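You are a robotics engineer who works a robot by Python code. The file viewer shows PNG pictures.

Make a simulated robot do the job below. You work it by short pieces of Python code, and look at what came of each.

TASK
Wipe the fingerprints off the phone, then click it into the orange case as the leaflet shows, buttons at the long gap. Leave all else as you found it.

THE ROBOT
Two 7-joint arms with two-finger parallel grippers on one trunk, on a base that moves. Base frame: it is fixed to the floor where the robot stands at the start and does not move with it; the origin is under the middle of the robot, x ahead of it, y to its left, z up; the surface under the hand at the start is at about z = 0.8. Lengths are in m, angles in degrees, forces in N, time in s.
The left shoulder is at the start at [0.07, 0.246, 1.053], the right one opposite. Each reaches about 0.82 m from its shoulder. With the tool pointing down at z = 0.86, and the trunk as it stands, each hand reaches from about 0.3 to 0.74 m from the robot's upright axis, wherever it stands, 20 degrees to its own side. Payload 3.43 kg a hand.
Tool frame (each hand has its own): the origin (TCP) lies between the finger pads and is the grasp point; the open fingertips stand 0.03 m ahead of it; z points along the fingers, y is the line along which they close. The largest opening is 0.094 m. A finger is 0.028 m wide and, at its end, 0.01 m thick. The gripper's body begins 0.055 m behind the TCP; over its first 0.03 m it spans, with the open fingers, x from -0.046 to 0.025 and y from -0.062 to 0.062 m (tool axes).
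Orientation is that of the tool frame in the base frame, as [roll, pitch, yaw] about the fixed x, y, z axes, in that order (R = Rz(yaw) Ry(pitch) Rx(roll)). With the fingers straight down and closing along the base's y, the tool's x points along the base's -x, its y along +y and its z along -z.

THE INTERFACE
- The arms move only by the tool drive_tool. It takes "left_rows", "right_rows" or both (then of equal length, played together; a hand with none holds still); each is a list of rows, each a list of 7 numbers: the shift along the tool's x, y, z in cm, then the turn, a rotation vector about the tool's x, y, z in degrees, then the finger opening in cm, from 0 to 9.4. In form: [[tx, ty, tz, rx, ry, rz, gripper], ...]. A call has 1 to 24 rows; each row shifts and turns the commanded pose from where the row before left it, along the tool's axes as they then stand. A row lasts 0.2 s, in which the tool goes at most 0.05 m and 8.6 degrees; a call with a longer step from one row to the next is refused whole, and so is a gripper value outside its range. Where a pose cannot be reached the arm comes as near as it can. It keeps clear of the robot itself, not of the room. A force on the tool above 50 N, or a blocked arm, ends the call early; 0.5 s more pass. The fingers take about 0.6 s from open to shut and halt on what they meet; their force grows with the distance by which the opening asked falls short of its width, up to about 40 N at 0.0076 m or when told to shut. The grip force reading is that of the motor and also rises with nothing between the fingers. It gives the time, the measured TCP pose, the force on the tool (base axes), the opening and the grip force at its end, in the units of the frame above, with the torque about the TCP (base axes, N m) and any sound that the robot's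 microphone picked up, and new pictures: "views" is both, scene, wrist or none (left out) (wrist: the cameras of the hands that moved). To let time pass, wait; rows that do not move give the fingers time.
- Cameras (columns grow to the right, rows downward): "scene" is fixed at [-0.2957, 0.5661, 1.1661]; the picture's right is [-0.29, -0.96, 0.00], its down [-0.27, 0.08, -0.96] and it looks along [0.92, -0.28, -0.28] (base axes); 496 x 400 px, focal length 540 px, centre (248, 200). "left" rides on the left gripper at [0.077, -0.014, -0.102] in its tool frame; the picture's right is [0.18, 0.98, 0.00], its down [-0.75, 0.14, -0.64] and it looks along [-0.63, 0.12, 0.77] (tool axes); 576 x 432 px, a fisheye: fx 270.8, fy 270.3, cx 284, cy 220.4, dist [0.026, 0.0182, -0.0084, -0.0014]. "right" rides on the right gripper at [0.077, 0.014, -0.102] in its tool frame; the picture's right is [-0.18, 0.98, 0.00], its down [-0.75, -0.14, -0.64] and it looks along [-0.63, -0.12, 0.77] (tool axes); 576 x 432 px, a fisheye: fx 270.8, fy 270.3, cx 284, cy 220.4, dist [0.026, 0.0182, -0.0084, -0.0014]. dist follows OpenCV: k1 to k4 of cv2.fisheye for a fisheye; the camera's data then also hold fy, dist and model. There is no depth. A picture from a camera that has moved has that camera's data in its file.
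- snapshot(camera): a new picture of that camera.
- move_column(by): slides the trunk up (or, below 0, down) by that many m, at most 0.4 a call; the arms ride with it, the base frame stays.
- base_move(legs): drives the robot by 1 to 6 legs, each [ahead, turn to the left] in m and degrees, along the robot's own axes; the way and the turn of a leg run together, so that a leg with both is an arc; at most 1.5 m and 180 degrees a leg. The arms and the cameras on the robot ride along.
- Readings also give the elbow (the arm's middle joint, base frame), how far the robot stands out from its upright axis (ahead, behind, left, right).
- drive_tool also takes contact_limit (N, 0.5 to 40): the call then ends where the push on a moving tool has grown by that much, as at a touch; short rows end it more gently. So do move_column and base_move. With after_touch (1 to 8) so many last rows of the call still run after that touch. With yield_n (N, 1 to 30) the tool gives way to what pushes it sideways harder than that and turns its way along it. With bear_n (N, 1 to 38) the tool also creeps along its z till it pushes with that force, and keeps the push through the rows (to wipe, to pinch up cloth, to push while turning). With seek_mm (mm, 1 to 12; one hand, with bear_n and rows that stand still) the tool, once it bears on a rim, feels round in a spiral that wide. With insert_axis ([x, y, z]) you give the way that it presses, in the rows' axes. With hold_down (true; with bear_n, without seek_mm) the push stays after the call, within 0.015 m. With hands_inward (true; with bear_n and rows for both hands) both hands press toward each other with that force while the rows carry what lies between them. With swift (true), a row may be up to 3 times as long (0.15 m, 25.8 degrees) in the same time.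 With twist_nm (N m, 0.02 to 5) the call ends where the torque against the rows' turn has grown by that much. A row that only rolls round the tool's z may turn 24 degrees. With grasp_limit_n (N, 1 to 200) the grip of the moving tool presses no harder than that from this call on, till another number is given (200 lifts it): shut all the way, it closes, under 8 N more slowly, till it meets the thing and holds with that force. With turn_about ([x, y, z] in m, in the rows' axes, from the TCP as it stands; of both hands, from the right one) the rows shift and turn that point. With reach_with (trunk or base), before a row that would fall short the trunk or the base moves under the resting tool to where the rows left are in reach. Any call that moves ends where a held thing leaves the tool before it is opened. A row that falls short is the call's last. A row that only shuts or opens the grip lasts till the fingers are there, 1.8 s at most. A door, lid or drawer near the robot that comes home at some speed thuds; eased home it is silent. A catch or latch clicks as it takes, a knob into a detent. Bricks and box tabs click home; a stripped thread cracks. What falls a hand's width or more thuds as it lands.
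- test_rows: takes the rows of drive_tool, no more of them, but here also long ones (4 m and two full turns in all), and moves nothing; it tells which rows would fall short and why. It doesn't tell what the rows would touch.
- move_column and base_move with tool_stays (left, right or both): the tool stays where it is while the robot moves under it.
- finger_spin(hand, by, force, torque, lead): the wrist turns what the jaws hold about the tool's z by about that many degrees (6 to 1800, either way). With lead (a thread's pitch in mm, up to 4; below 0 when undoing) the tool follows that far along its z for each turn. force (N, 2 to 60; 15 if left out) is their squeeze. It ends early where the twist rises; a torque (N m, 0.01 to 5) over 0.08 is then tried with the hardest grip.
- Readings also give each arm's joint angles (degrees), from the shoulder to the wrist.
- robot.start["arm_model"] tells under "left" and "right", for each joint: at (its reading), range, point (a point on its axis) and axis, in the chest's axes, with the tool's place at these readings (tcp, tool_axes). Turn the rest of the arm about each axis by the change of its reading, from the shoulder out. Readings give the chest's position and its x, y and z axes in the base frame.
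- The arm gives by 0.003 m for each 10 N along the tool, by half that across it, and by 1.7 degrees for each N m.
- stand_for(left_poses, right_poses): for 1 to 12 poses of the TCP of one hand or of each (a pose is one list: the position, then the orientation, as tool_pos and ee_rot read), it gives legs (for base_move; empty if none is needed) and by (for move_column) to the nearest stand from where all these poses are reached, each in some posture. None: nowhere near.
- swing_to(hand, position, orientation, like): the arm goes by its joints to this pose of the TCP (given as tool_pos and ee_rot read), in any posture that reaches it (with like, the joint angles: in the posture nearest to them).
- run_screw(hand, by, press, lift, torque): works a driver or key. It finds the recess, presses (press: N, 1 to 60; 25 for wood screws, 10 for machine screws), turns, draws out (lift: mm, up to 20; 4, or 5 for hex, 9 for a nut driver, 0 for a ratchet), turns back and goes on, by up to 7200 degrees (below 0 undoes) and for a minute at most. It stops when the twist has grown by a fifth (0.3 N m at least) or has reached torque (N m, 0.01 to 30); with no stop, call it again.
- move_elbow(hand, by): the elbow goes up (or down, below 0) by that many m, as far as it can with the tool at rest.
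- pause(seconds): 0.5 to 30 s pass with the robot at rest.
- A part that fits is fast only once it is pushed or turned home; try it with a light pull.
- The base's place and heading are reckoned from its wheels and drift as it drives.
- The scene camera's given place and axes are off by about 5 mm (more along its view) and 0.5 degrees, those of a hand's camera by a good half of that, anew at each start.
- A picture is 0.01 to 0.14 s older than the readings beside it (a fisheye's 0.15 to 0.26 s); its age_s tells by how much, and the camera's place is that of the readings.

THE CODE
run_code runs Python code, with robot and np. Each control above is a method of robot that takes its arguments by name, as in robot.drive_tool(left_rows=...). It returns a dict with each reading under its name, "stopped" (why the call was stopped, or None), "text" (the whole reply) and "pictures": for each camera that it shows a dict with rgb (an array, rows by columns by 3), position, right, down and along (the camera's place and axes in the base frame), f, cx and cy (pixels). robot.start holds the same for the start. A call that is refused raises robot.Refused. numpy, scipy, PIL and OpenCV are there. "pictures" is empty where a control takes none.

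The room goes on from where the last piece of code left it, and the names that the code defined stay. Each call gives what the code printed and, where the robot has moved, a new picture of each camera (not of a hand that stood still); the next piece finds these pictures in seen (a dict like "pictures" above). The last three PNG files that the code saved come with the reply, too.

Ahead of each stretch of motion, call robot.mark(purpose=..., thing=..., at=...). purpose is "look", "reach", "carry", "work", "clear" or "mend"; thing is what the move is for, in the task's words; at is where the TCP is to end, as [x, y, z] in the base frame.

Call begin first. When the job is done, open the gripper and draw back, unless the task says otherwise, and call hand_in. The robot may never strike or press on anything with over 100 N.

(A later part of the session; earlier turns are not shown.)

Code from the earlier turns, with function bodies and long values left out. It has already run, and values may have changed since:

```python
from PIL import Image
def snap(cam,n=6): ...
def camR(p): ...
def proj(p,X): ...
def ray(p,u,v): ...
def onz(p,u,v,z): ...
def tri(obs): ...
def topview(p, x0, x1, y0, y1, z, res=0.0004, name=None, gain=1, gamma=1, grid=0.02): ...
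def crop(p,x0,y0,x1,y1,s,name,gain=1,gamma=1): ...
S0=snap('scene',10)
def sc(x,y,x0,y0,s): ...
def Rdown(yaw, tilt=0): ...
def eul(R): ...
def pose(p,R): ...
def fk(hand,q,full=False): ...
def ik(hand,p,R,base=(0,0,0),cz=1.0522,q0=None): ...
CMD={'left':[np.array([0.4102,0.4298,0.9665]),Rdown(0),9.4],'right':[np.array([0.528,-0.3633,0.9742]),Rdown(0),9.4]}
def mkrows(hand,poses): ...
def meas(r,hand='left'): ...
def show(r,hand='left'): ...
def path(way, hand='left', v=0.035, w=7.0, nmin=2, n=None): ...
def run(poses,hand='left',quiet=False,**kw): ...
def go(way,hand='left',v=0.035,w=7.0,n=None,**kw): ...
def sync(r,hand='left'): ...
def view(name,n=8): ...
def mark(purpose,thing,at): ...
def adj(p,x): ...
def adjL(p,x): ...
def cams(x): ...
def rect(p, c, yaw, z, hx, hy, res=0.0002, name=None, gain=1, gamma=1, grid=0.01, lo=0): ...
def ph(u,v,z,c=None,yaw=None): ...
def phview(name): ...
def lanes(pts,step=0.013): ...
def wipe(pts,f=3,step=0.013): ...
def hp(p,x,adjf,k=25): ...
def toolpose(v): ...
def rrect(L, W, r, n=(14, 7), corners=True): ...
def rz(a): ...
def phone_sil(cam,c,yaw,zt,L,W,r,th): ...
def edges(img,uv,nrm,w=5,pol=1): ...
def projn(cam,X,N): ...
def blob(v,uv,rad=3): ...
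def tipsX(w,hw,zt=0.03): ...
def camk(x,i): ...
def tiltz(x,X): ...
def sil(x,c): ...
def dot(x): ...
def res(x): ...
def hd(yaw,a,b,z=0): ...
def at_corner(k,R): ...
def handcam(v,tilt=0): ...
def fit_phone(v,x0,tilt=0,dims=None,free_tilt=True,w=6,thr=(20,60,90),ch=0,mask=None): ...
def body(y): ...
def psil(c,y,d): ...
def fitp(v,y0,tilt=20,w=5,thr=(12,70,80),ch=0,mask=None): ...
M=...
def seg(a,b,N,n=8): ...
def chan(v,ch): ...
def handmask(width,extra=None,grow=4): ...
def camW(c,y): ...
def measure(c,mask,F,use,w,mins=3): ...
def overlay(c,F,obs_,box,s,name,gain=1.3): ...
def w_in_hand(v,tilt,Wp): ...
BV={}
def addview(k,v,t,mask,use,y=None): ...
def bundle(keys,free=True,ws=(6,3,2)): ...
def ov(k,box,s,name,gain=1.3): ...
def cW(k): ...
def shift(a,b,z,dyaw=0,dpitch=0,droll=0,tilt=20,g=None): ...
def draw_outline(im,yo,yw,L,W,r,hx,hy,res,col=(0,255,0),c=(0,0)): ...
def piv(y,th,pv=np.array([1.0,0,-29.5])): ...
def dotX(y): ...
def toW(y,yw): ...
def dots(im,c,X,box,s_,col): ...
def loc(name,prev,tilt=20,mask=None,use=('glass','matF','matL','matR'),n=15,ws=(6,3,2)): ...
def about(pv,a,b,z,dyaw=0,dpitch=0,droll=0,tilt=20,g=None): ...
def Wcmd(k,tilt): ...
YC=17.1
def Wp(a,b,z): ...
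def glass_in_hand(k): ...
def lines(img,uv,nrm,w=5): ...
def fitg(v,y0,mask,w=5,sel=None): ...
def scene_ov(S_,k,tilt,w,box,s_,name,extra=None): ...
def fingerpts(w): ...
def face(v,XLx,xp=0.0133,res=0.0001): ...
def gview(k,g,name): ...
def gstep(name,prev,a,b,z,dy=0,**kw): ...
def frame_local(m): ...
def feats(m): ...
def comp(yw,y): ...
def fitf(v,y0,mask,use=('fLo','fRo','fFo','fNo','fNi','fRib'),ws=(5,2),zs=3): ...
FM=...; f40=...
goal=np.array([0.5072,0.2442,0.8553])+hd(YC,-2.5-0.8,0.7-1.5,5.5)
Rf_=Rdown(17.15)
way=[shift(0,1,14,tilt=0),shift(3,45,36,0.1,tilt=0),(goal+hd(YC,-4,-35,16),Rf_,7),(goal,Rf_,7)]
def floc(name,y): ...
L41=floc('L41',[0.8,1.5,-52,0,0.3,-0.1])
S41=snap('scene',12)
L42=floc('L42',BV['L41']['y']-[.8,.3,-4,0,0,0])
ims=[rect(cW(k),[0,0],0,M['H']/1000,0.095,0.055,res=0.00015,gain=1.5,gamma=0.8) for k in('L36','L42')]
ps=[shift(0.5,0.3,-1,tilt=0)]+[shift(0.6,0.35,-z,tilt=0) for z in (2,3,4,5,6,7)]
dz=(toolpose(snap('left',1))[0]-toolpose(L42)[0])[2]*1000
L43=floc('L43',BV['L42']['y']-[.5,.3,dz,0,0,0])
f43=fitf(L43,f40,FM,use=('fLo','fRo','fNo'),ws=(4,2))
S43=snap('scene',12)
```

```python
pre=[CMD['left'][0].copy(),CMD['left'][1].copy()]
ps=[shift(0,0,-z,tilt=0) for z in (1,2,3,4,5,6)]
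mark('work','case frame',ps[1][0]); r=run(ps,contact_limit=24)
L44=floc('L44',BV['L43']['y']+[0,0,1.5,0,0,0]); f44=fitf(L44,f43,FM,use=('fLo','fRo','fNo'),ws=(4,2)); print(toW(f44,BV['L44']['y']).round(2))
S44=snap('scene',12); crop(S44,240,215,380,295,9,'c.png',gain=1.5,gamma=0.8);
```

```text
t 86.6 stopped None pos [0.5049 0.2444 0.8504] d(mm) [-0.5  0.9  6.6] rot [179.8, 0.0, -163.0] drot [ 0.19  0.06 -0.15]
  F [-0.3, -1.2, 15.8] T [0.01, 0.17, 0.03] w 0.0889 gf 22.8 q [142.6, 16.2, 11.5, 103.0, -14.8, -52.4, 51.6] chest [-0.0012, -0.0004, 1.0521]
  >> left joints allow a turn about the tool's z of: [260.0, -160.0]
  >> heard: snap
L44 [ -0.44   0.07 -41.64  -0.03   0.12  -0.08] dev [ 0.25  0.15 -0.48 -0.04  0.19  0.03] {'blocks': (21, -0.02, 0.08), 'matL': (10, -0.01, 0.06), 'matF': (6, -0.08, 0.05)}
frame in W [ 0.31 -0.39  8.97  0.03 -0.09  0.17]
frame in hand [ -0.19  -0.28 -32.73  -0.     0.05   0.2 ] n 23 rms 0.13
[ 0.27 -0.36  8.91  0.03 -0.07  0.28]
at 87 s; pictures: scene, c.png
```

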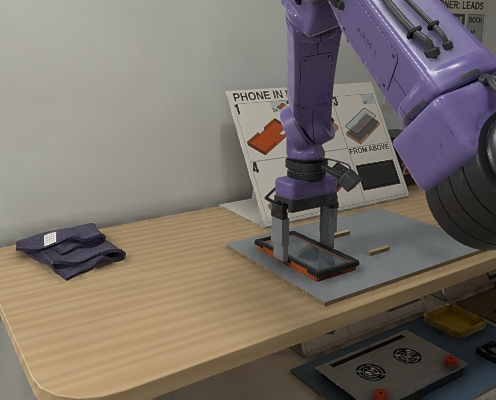

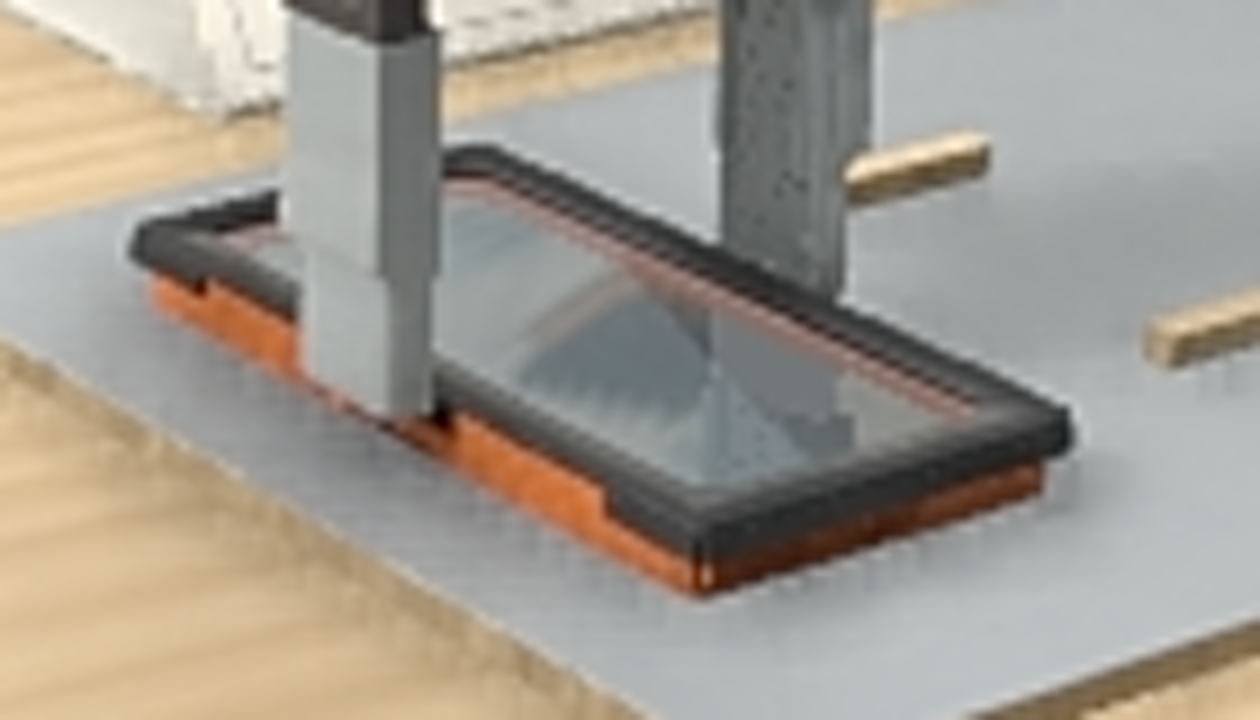

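```python
ps=[shift(0,0,-z,tilt=0) for z in (1.5,3,4.5)]
mark('work','case frame',r['left_tool_pos']); r=run(ps)
L45=floc('L45',BV['L44']['y']); f45=fitf(L45,f44,FM,use=('fLo','fRo','fNo'),ws=(4,2)); print(toW(f45,BV['L45']['y']).round(2))
S45=snap('scene',12); crop(S45,240,215,380,295,9,'c.png',gain=1.5,gamma=0.8);
```

```text
t 87.5 stopped None pos [0.5048 0.2444 0.8502] d(mm) [-0.6  0.9 10.9] rot [179.9, 0.4, -163.0] drot [ 0.21 -0.35 -0.15]
  F [-2.6, 0.8, 26.3] T [0.08, 0.12, 0.02] w 0.0889 gf 23.5 q [142.4, 16.0, 11.5, 102.9, -15.0, -51.9, 51.5] chest [-0.002, -0.0008, 1.0521]
  >> left joints allow a turn about the tool's z of: [260.0, -160.0]
L45 [ -0.56   0.09 -41.53  -0.03  -0.15  -0.11] dev [-0.13  0.02  0.11 -0.02  0.18  0.  ] {'blocks': (21, -0.02, 0.09), 'matL': (10, -0.01, 0.08), 'matF': (6, -0.04, 0.04)}
frame in W [ 0.4  -0.41  8.87  0.03  0.18  0.2 ]
frame in hand [ -0.22  -0.25 -32.79  -0.01  -0.22   0.25] n 22 rms 0.15
[ 0.32 -0.36  8.74  0.02 -0.07  0.36]
at 87 s; pictures: scene, c.png
```

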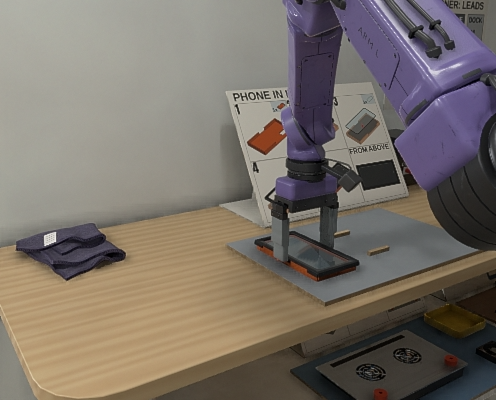

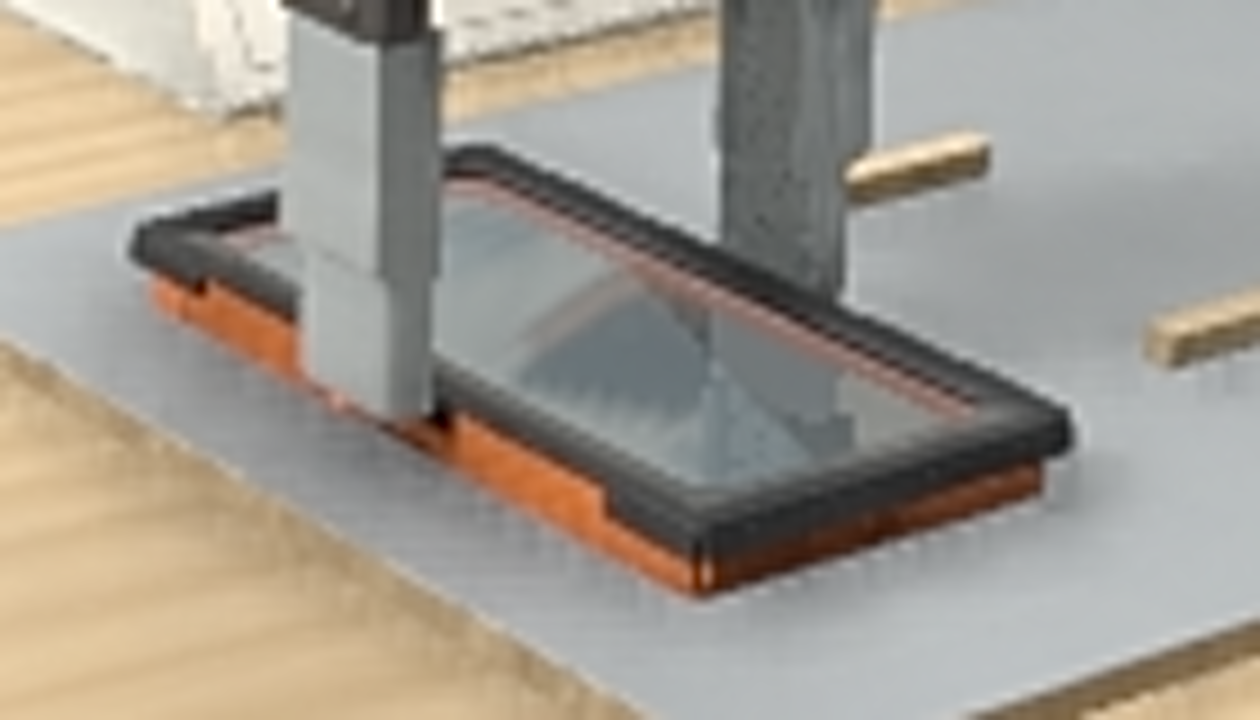

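```python
ps=[shift(0,0,z,tilt=0) for z in (4,9,13,16,18)]
mark('work','case frame',ps[-1][0]); r=run(ps+[ps[-1]]*3)
L46=floc('L46',BV['L45']['y']-[0,0,5,0,0,0])
S46=snap('scene',12); crop(S46,240,215,380,295,9,'c.png',gain=1.5,gamma=0.8);
```

```text
t 89.1 stopped None pos [0.5053 0.2441 0.8544] d(mm) [-0.1  0.6 -2.9] rot [180.0, -0.1, -163.0] drot [-0.03  0.1  -0.15]
  F [0.9, -0.4, -2.7] T [0.01, 0.01, -0.02] w 0.0889 gf 22.9 q [143.4, 16.0, 11.5, 103.2, -14.1, -53.1, 51.6] chest [0.0013, -0.0012, 1.0532]
  >> left_mean force: [-0.07, -0.03, -2.87]
  >> right_mean force: [0.3, 0.25, -0.31]
  >> left joints allow a turn about the tool's z of: [260.0, -160.0]
L46 [ -1.25   0.55 -46.14  -0.     0.19  -0.07] dev [-0.69  0.46  0.39 -0.01  0.16  0.01] {'blocks': (21, -0.09, 0.07), 'matL': (11, -0.0, 0.08), 'matF': (6, -0.0, 0.04)}
frame in W [ 1.15 -0.87 13.47  0.   -0.15  0.16]
at 89 s; pictures: scene, left, c.png
```

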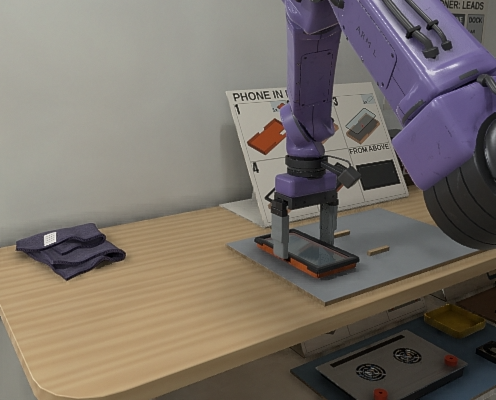

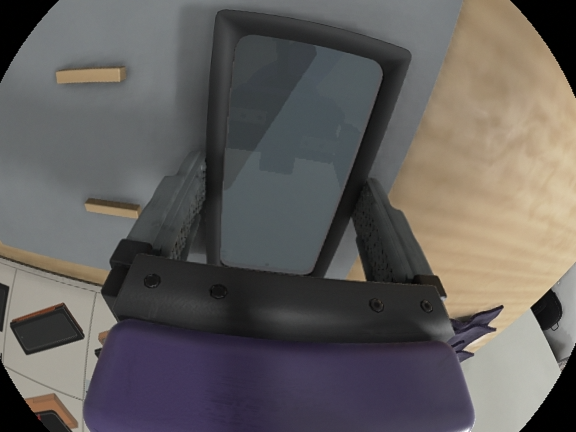

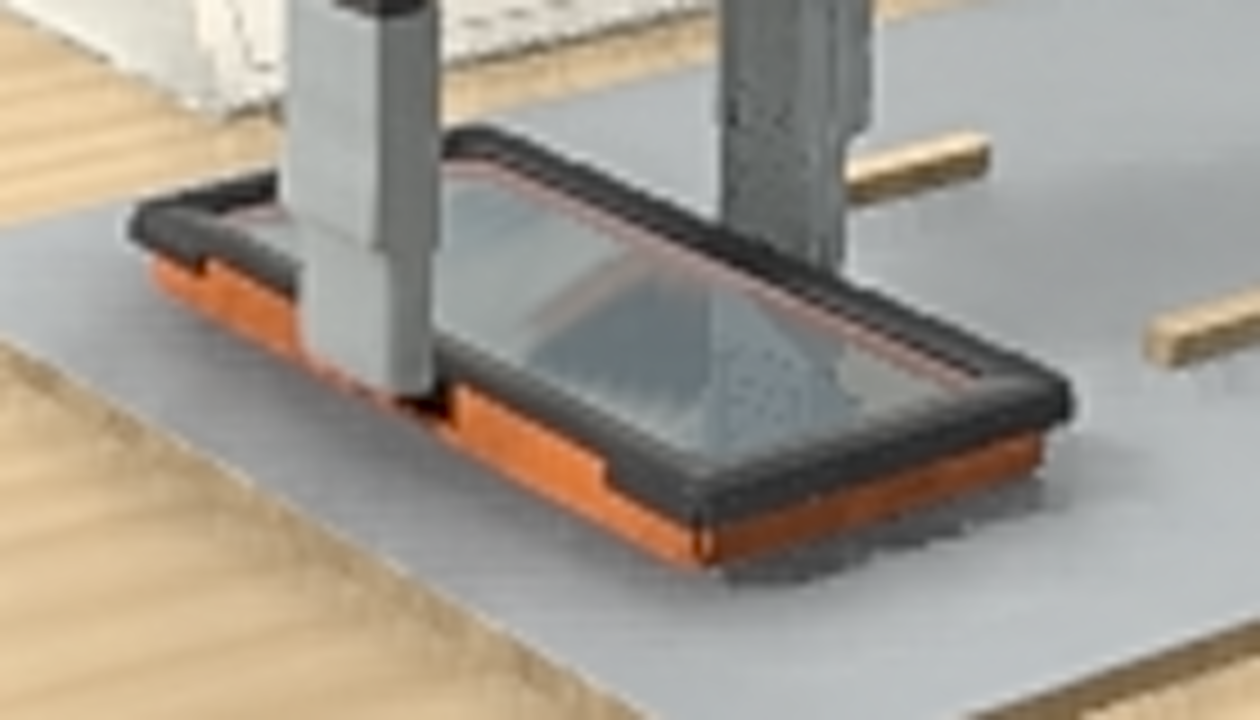

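```python
ps=[shift(0,0,-z,tilt=0) for z in (2,4,5.8)]
mark('carry','phone in its case',ps[-1][0]); r=run(ps)
p,R,_=CMD['left']
assert r['left_force'][2]>-1.8
end=p+hd(YC,-35,15,115)
mark('clear','phone in its case',end)
r=run([(p,R,9.4)])
print(r['left_width'])
assert r['left_width']>0.0915
r=go([(p+[0,0,0.025],R,9.4),(end,R,9.4)],v=0.022)
L47=view('L47',20); S47=snap('scene',15)
crop(S47,240,215,380,295,9,'a.png',gain=1.5,gamma=0.8)
crop(L47,170,40,380,250,5,'b.png',gain=1.5,gamma=0.8)
Image.fromarray(np.hstack([crop(S0,0,80,496,400,1.6,None),crop(S47,0,80,496,400,1.6,None)])).save('c.png')
```

```text
t 90.1 stopped None pos [0.5056 0.2446 0.8498] d(mm) [ 0.2  1.1 -1.7] rot [179.9, 0.2, -163.0] drot [ 0.15 -0.16 -0.15]
  F [0.6, 0.1, -1.2] T [0.09, -0.18, -0.02] w 0.0889 gf 23.2 q [143.0, 15.8, 11.3, 103.4, -14.6, -52.1, 51.4] chest [0.0012, -0.0014, 1.0532]
  >> left joints allow a turn about the tool's z of: [260.0, -160.0]
t 90.7 stopped None pos [0.5056 0.2447 0.8497] d(mm) [ 0.2  1.2 -1.8] rot [179.9, 0.3, -163.1] drot [ 0.18 -0.26 -0.25]
  F [-0.4, 0.2, -0.1] T [0.02, 0.01, -0.02] w 0.094 gf 0.0 q [143.0, 15.7, 11.3, 103.4, -14.8, -51.9, 51.4] chest [0.0011, -0.0014, 1.0532]
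  >> left_mean force: [-0.08, 0.08, -0.01]
  >> right_mean force: [0.25, 0.05, -0.3]
  >> left joints allow a turn about the tool's z of: [260.0, -160.0]
0.094
t 92.7 stopped None pos [0.4666 0.2476 0.9654] d(mm) [-1.   0.1 -1.1] rot [179.9, 0.2, -163.1] drot [ 0.15 -0.16 -0.25]
  F [1.2, -0.3, 0.2] T [0.01, 0.04, 0.01] w 0.094 gf 0.1 q [162.8, 19.0, 11.1, 109.9, -6.7, -68.4, 55.2] chest [-0.0003, 0.0011, 1.0528]
  >> left joints allow a turn about the tool's z of: [280.0, -150.0]
at 93 s; pictures: scene, left, a.png, b.png, c.png
```

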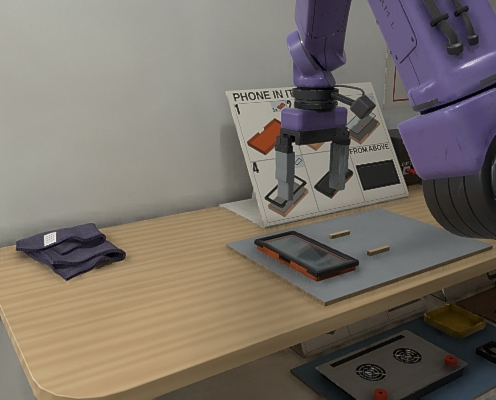

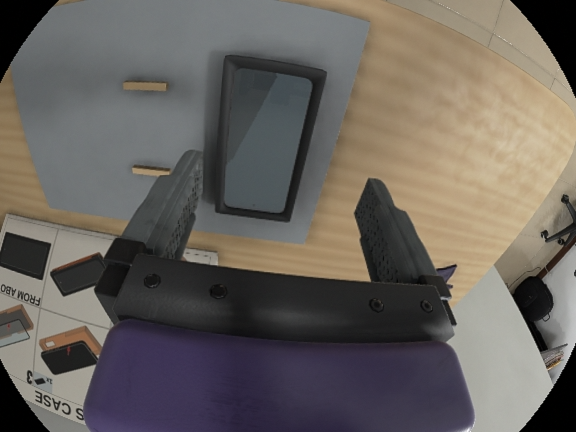

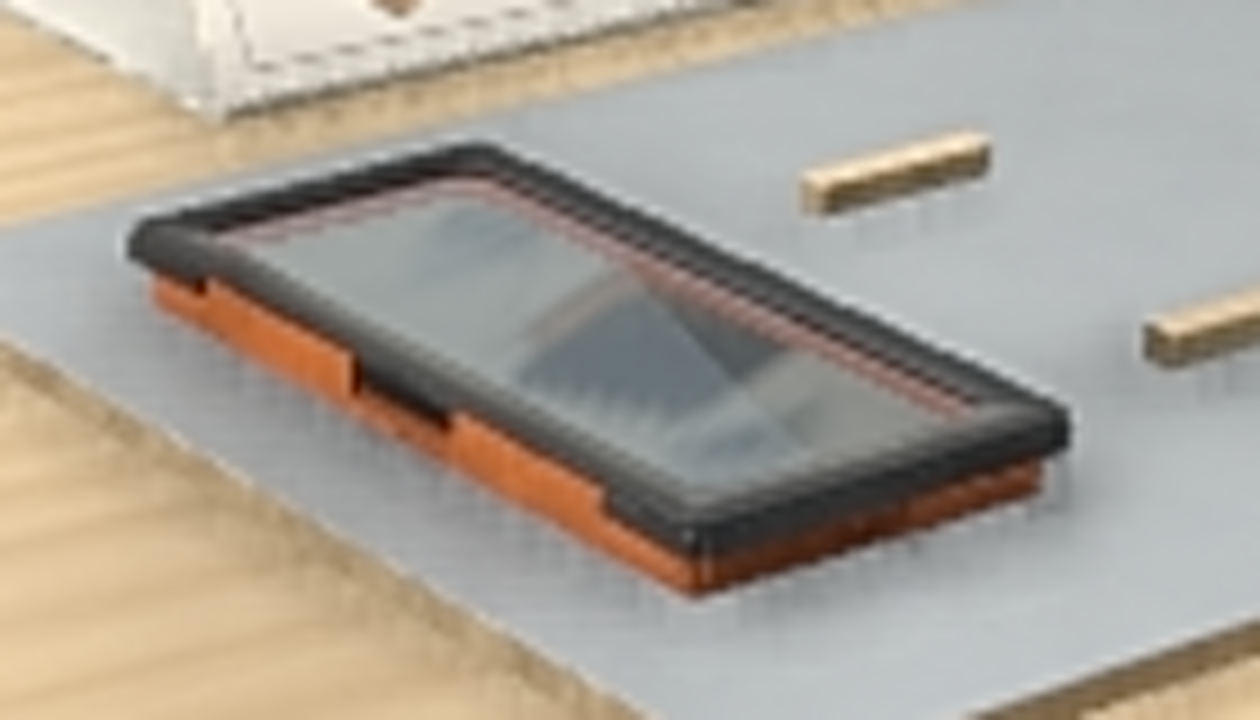

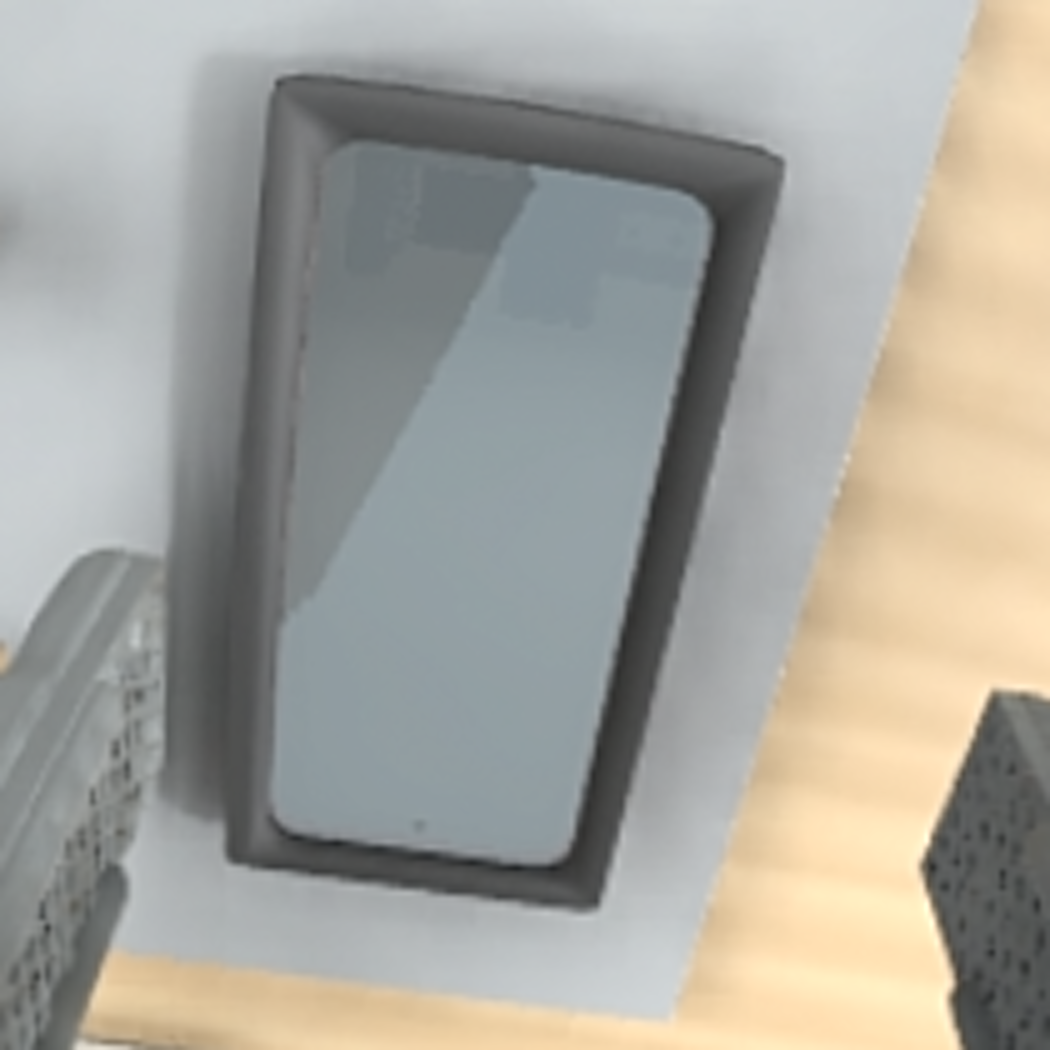

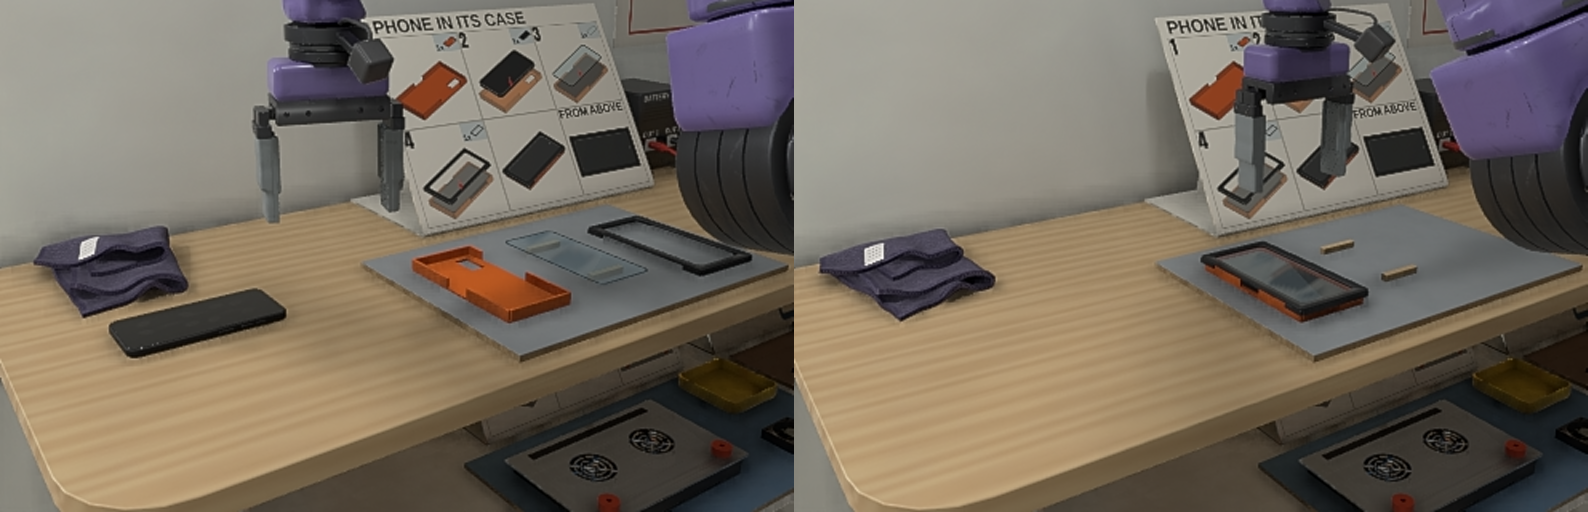

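Request:
hand_in()

```text
Handed in.
```

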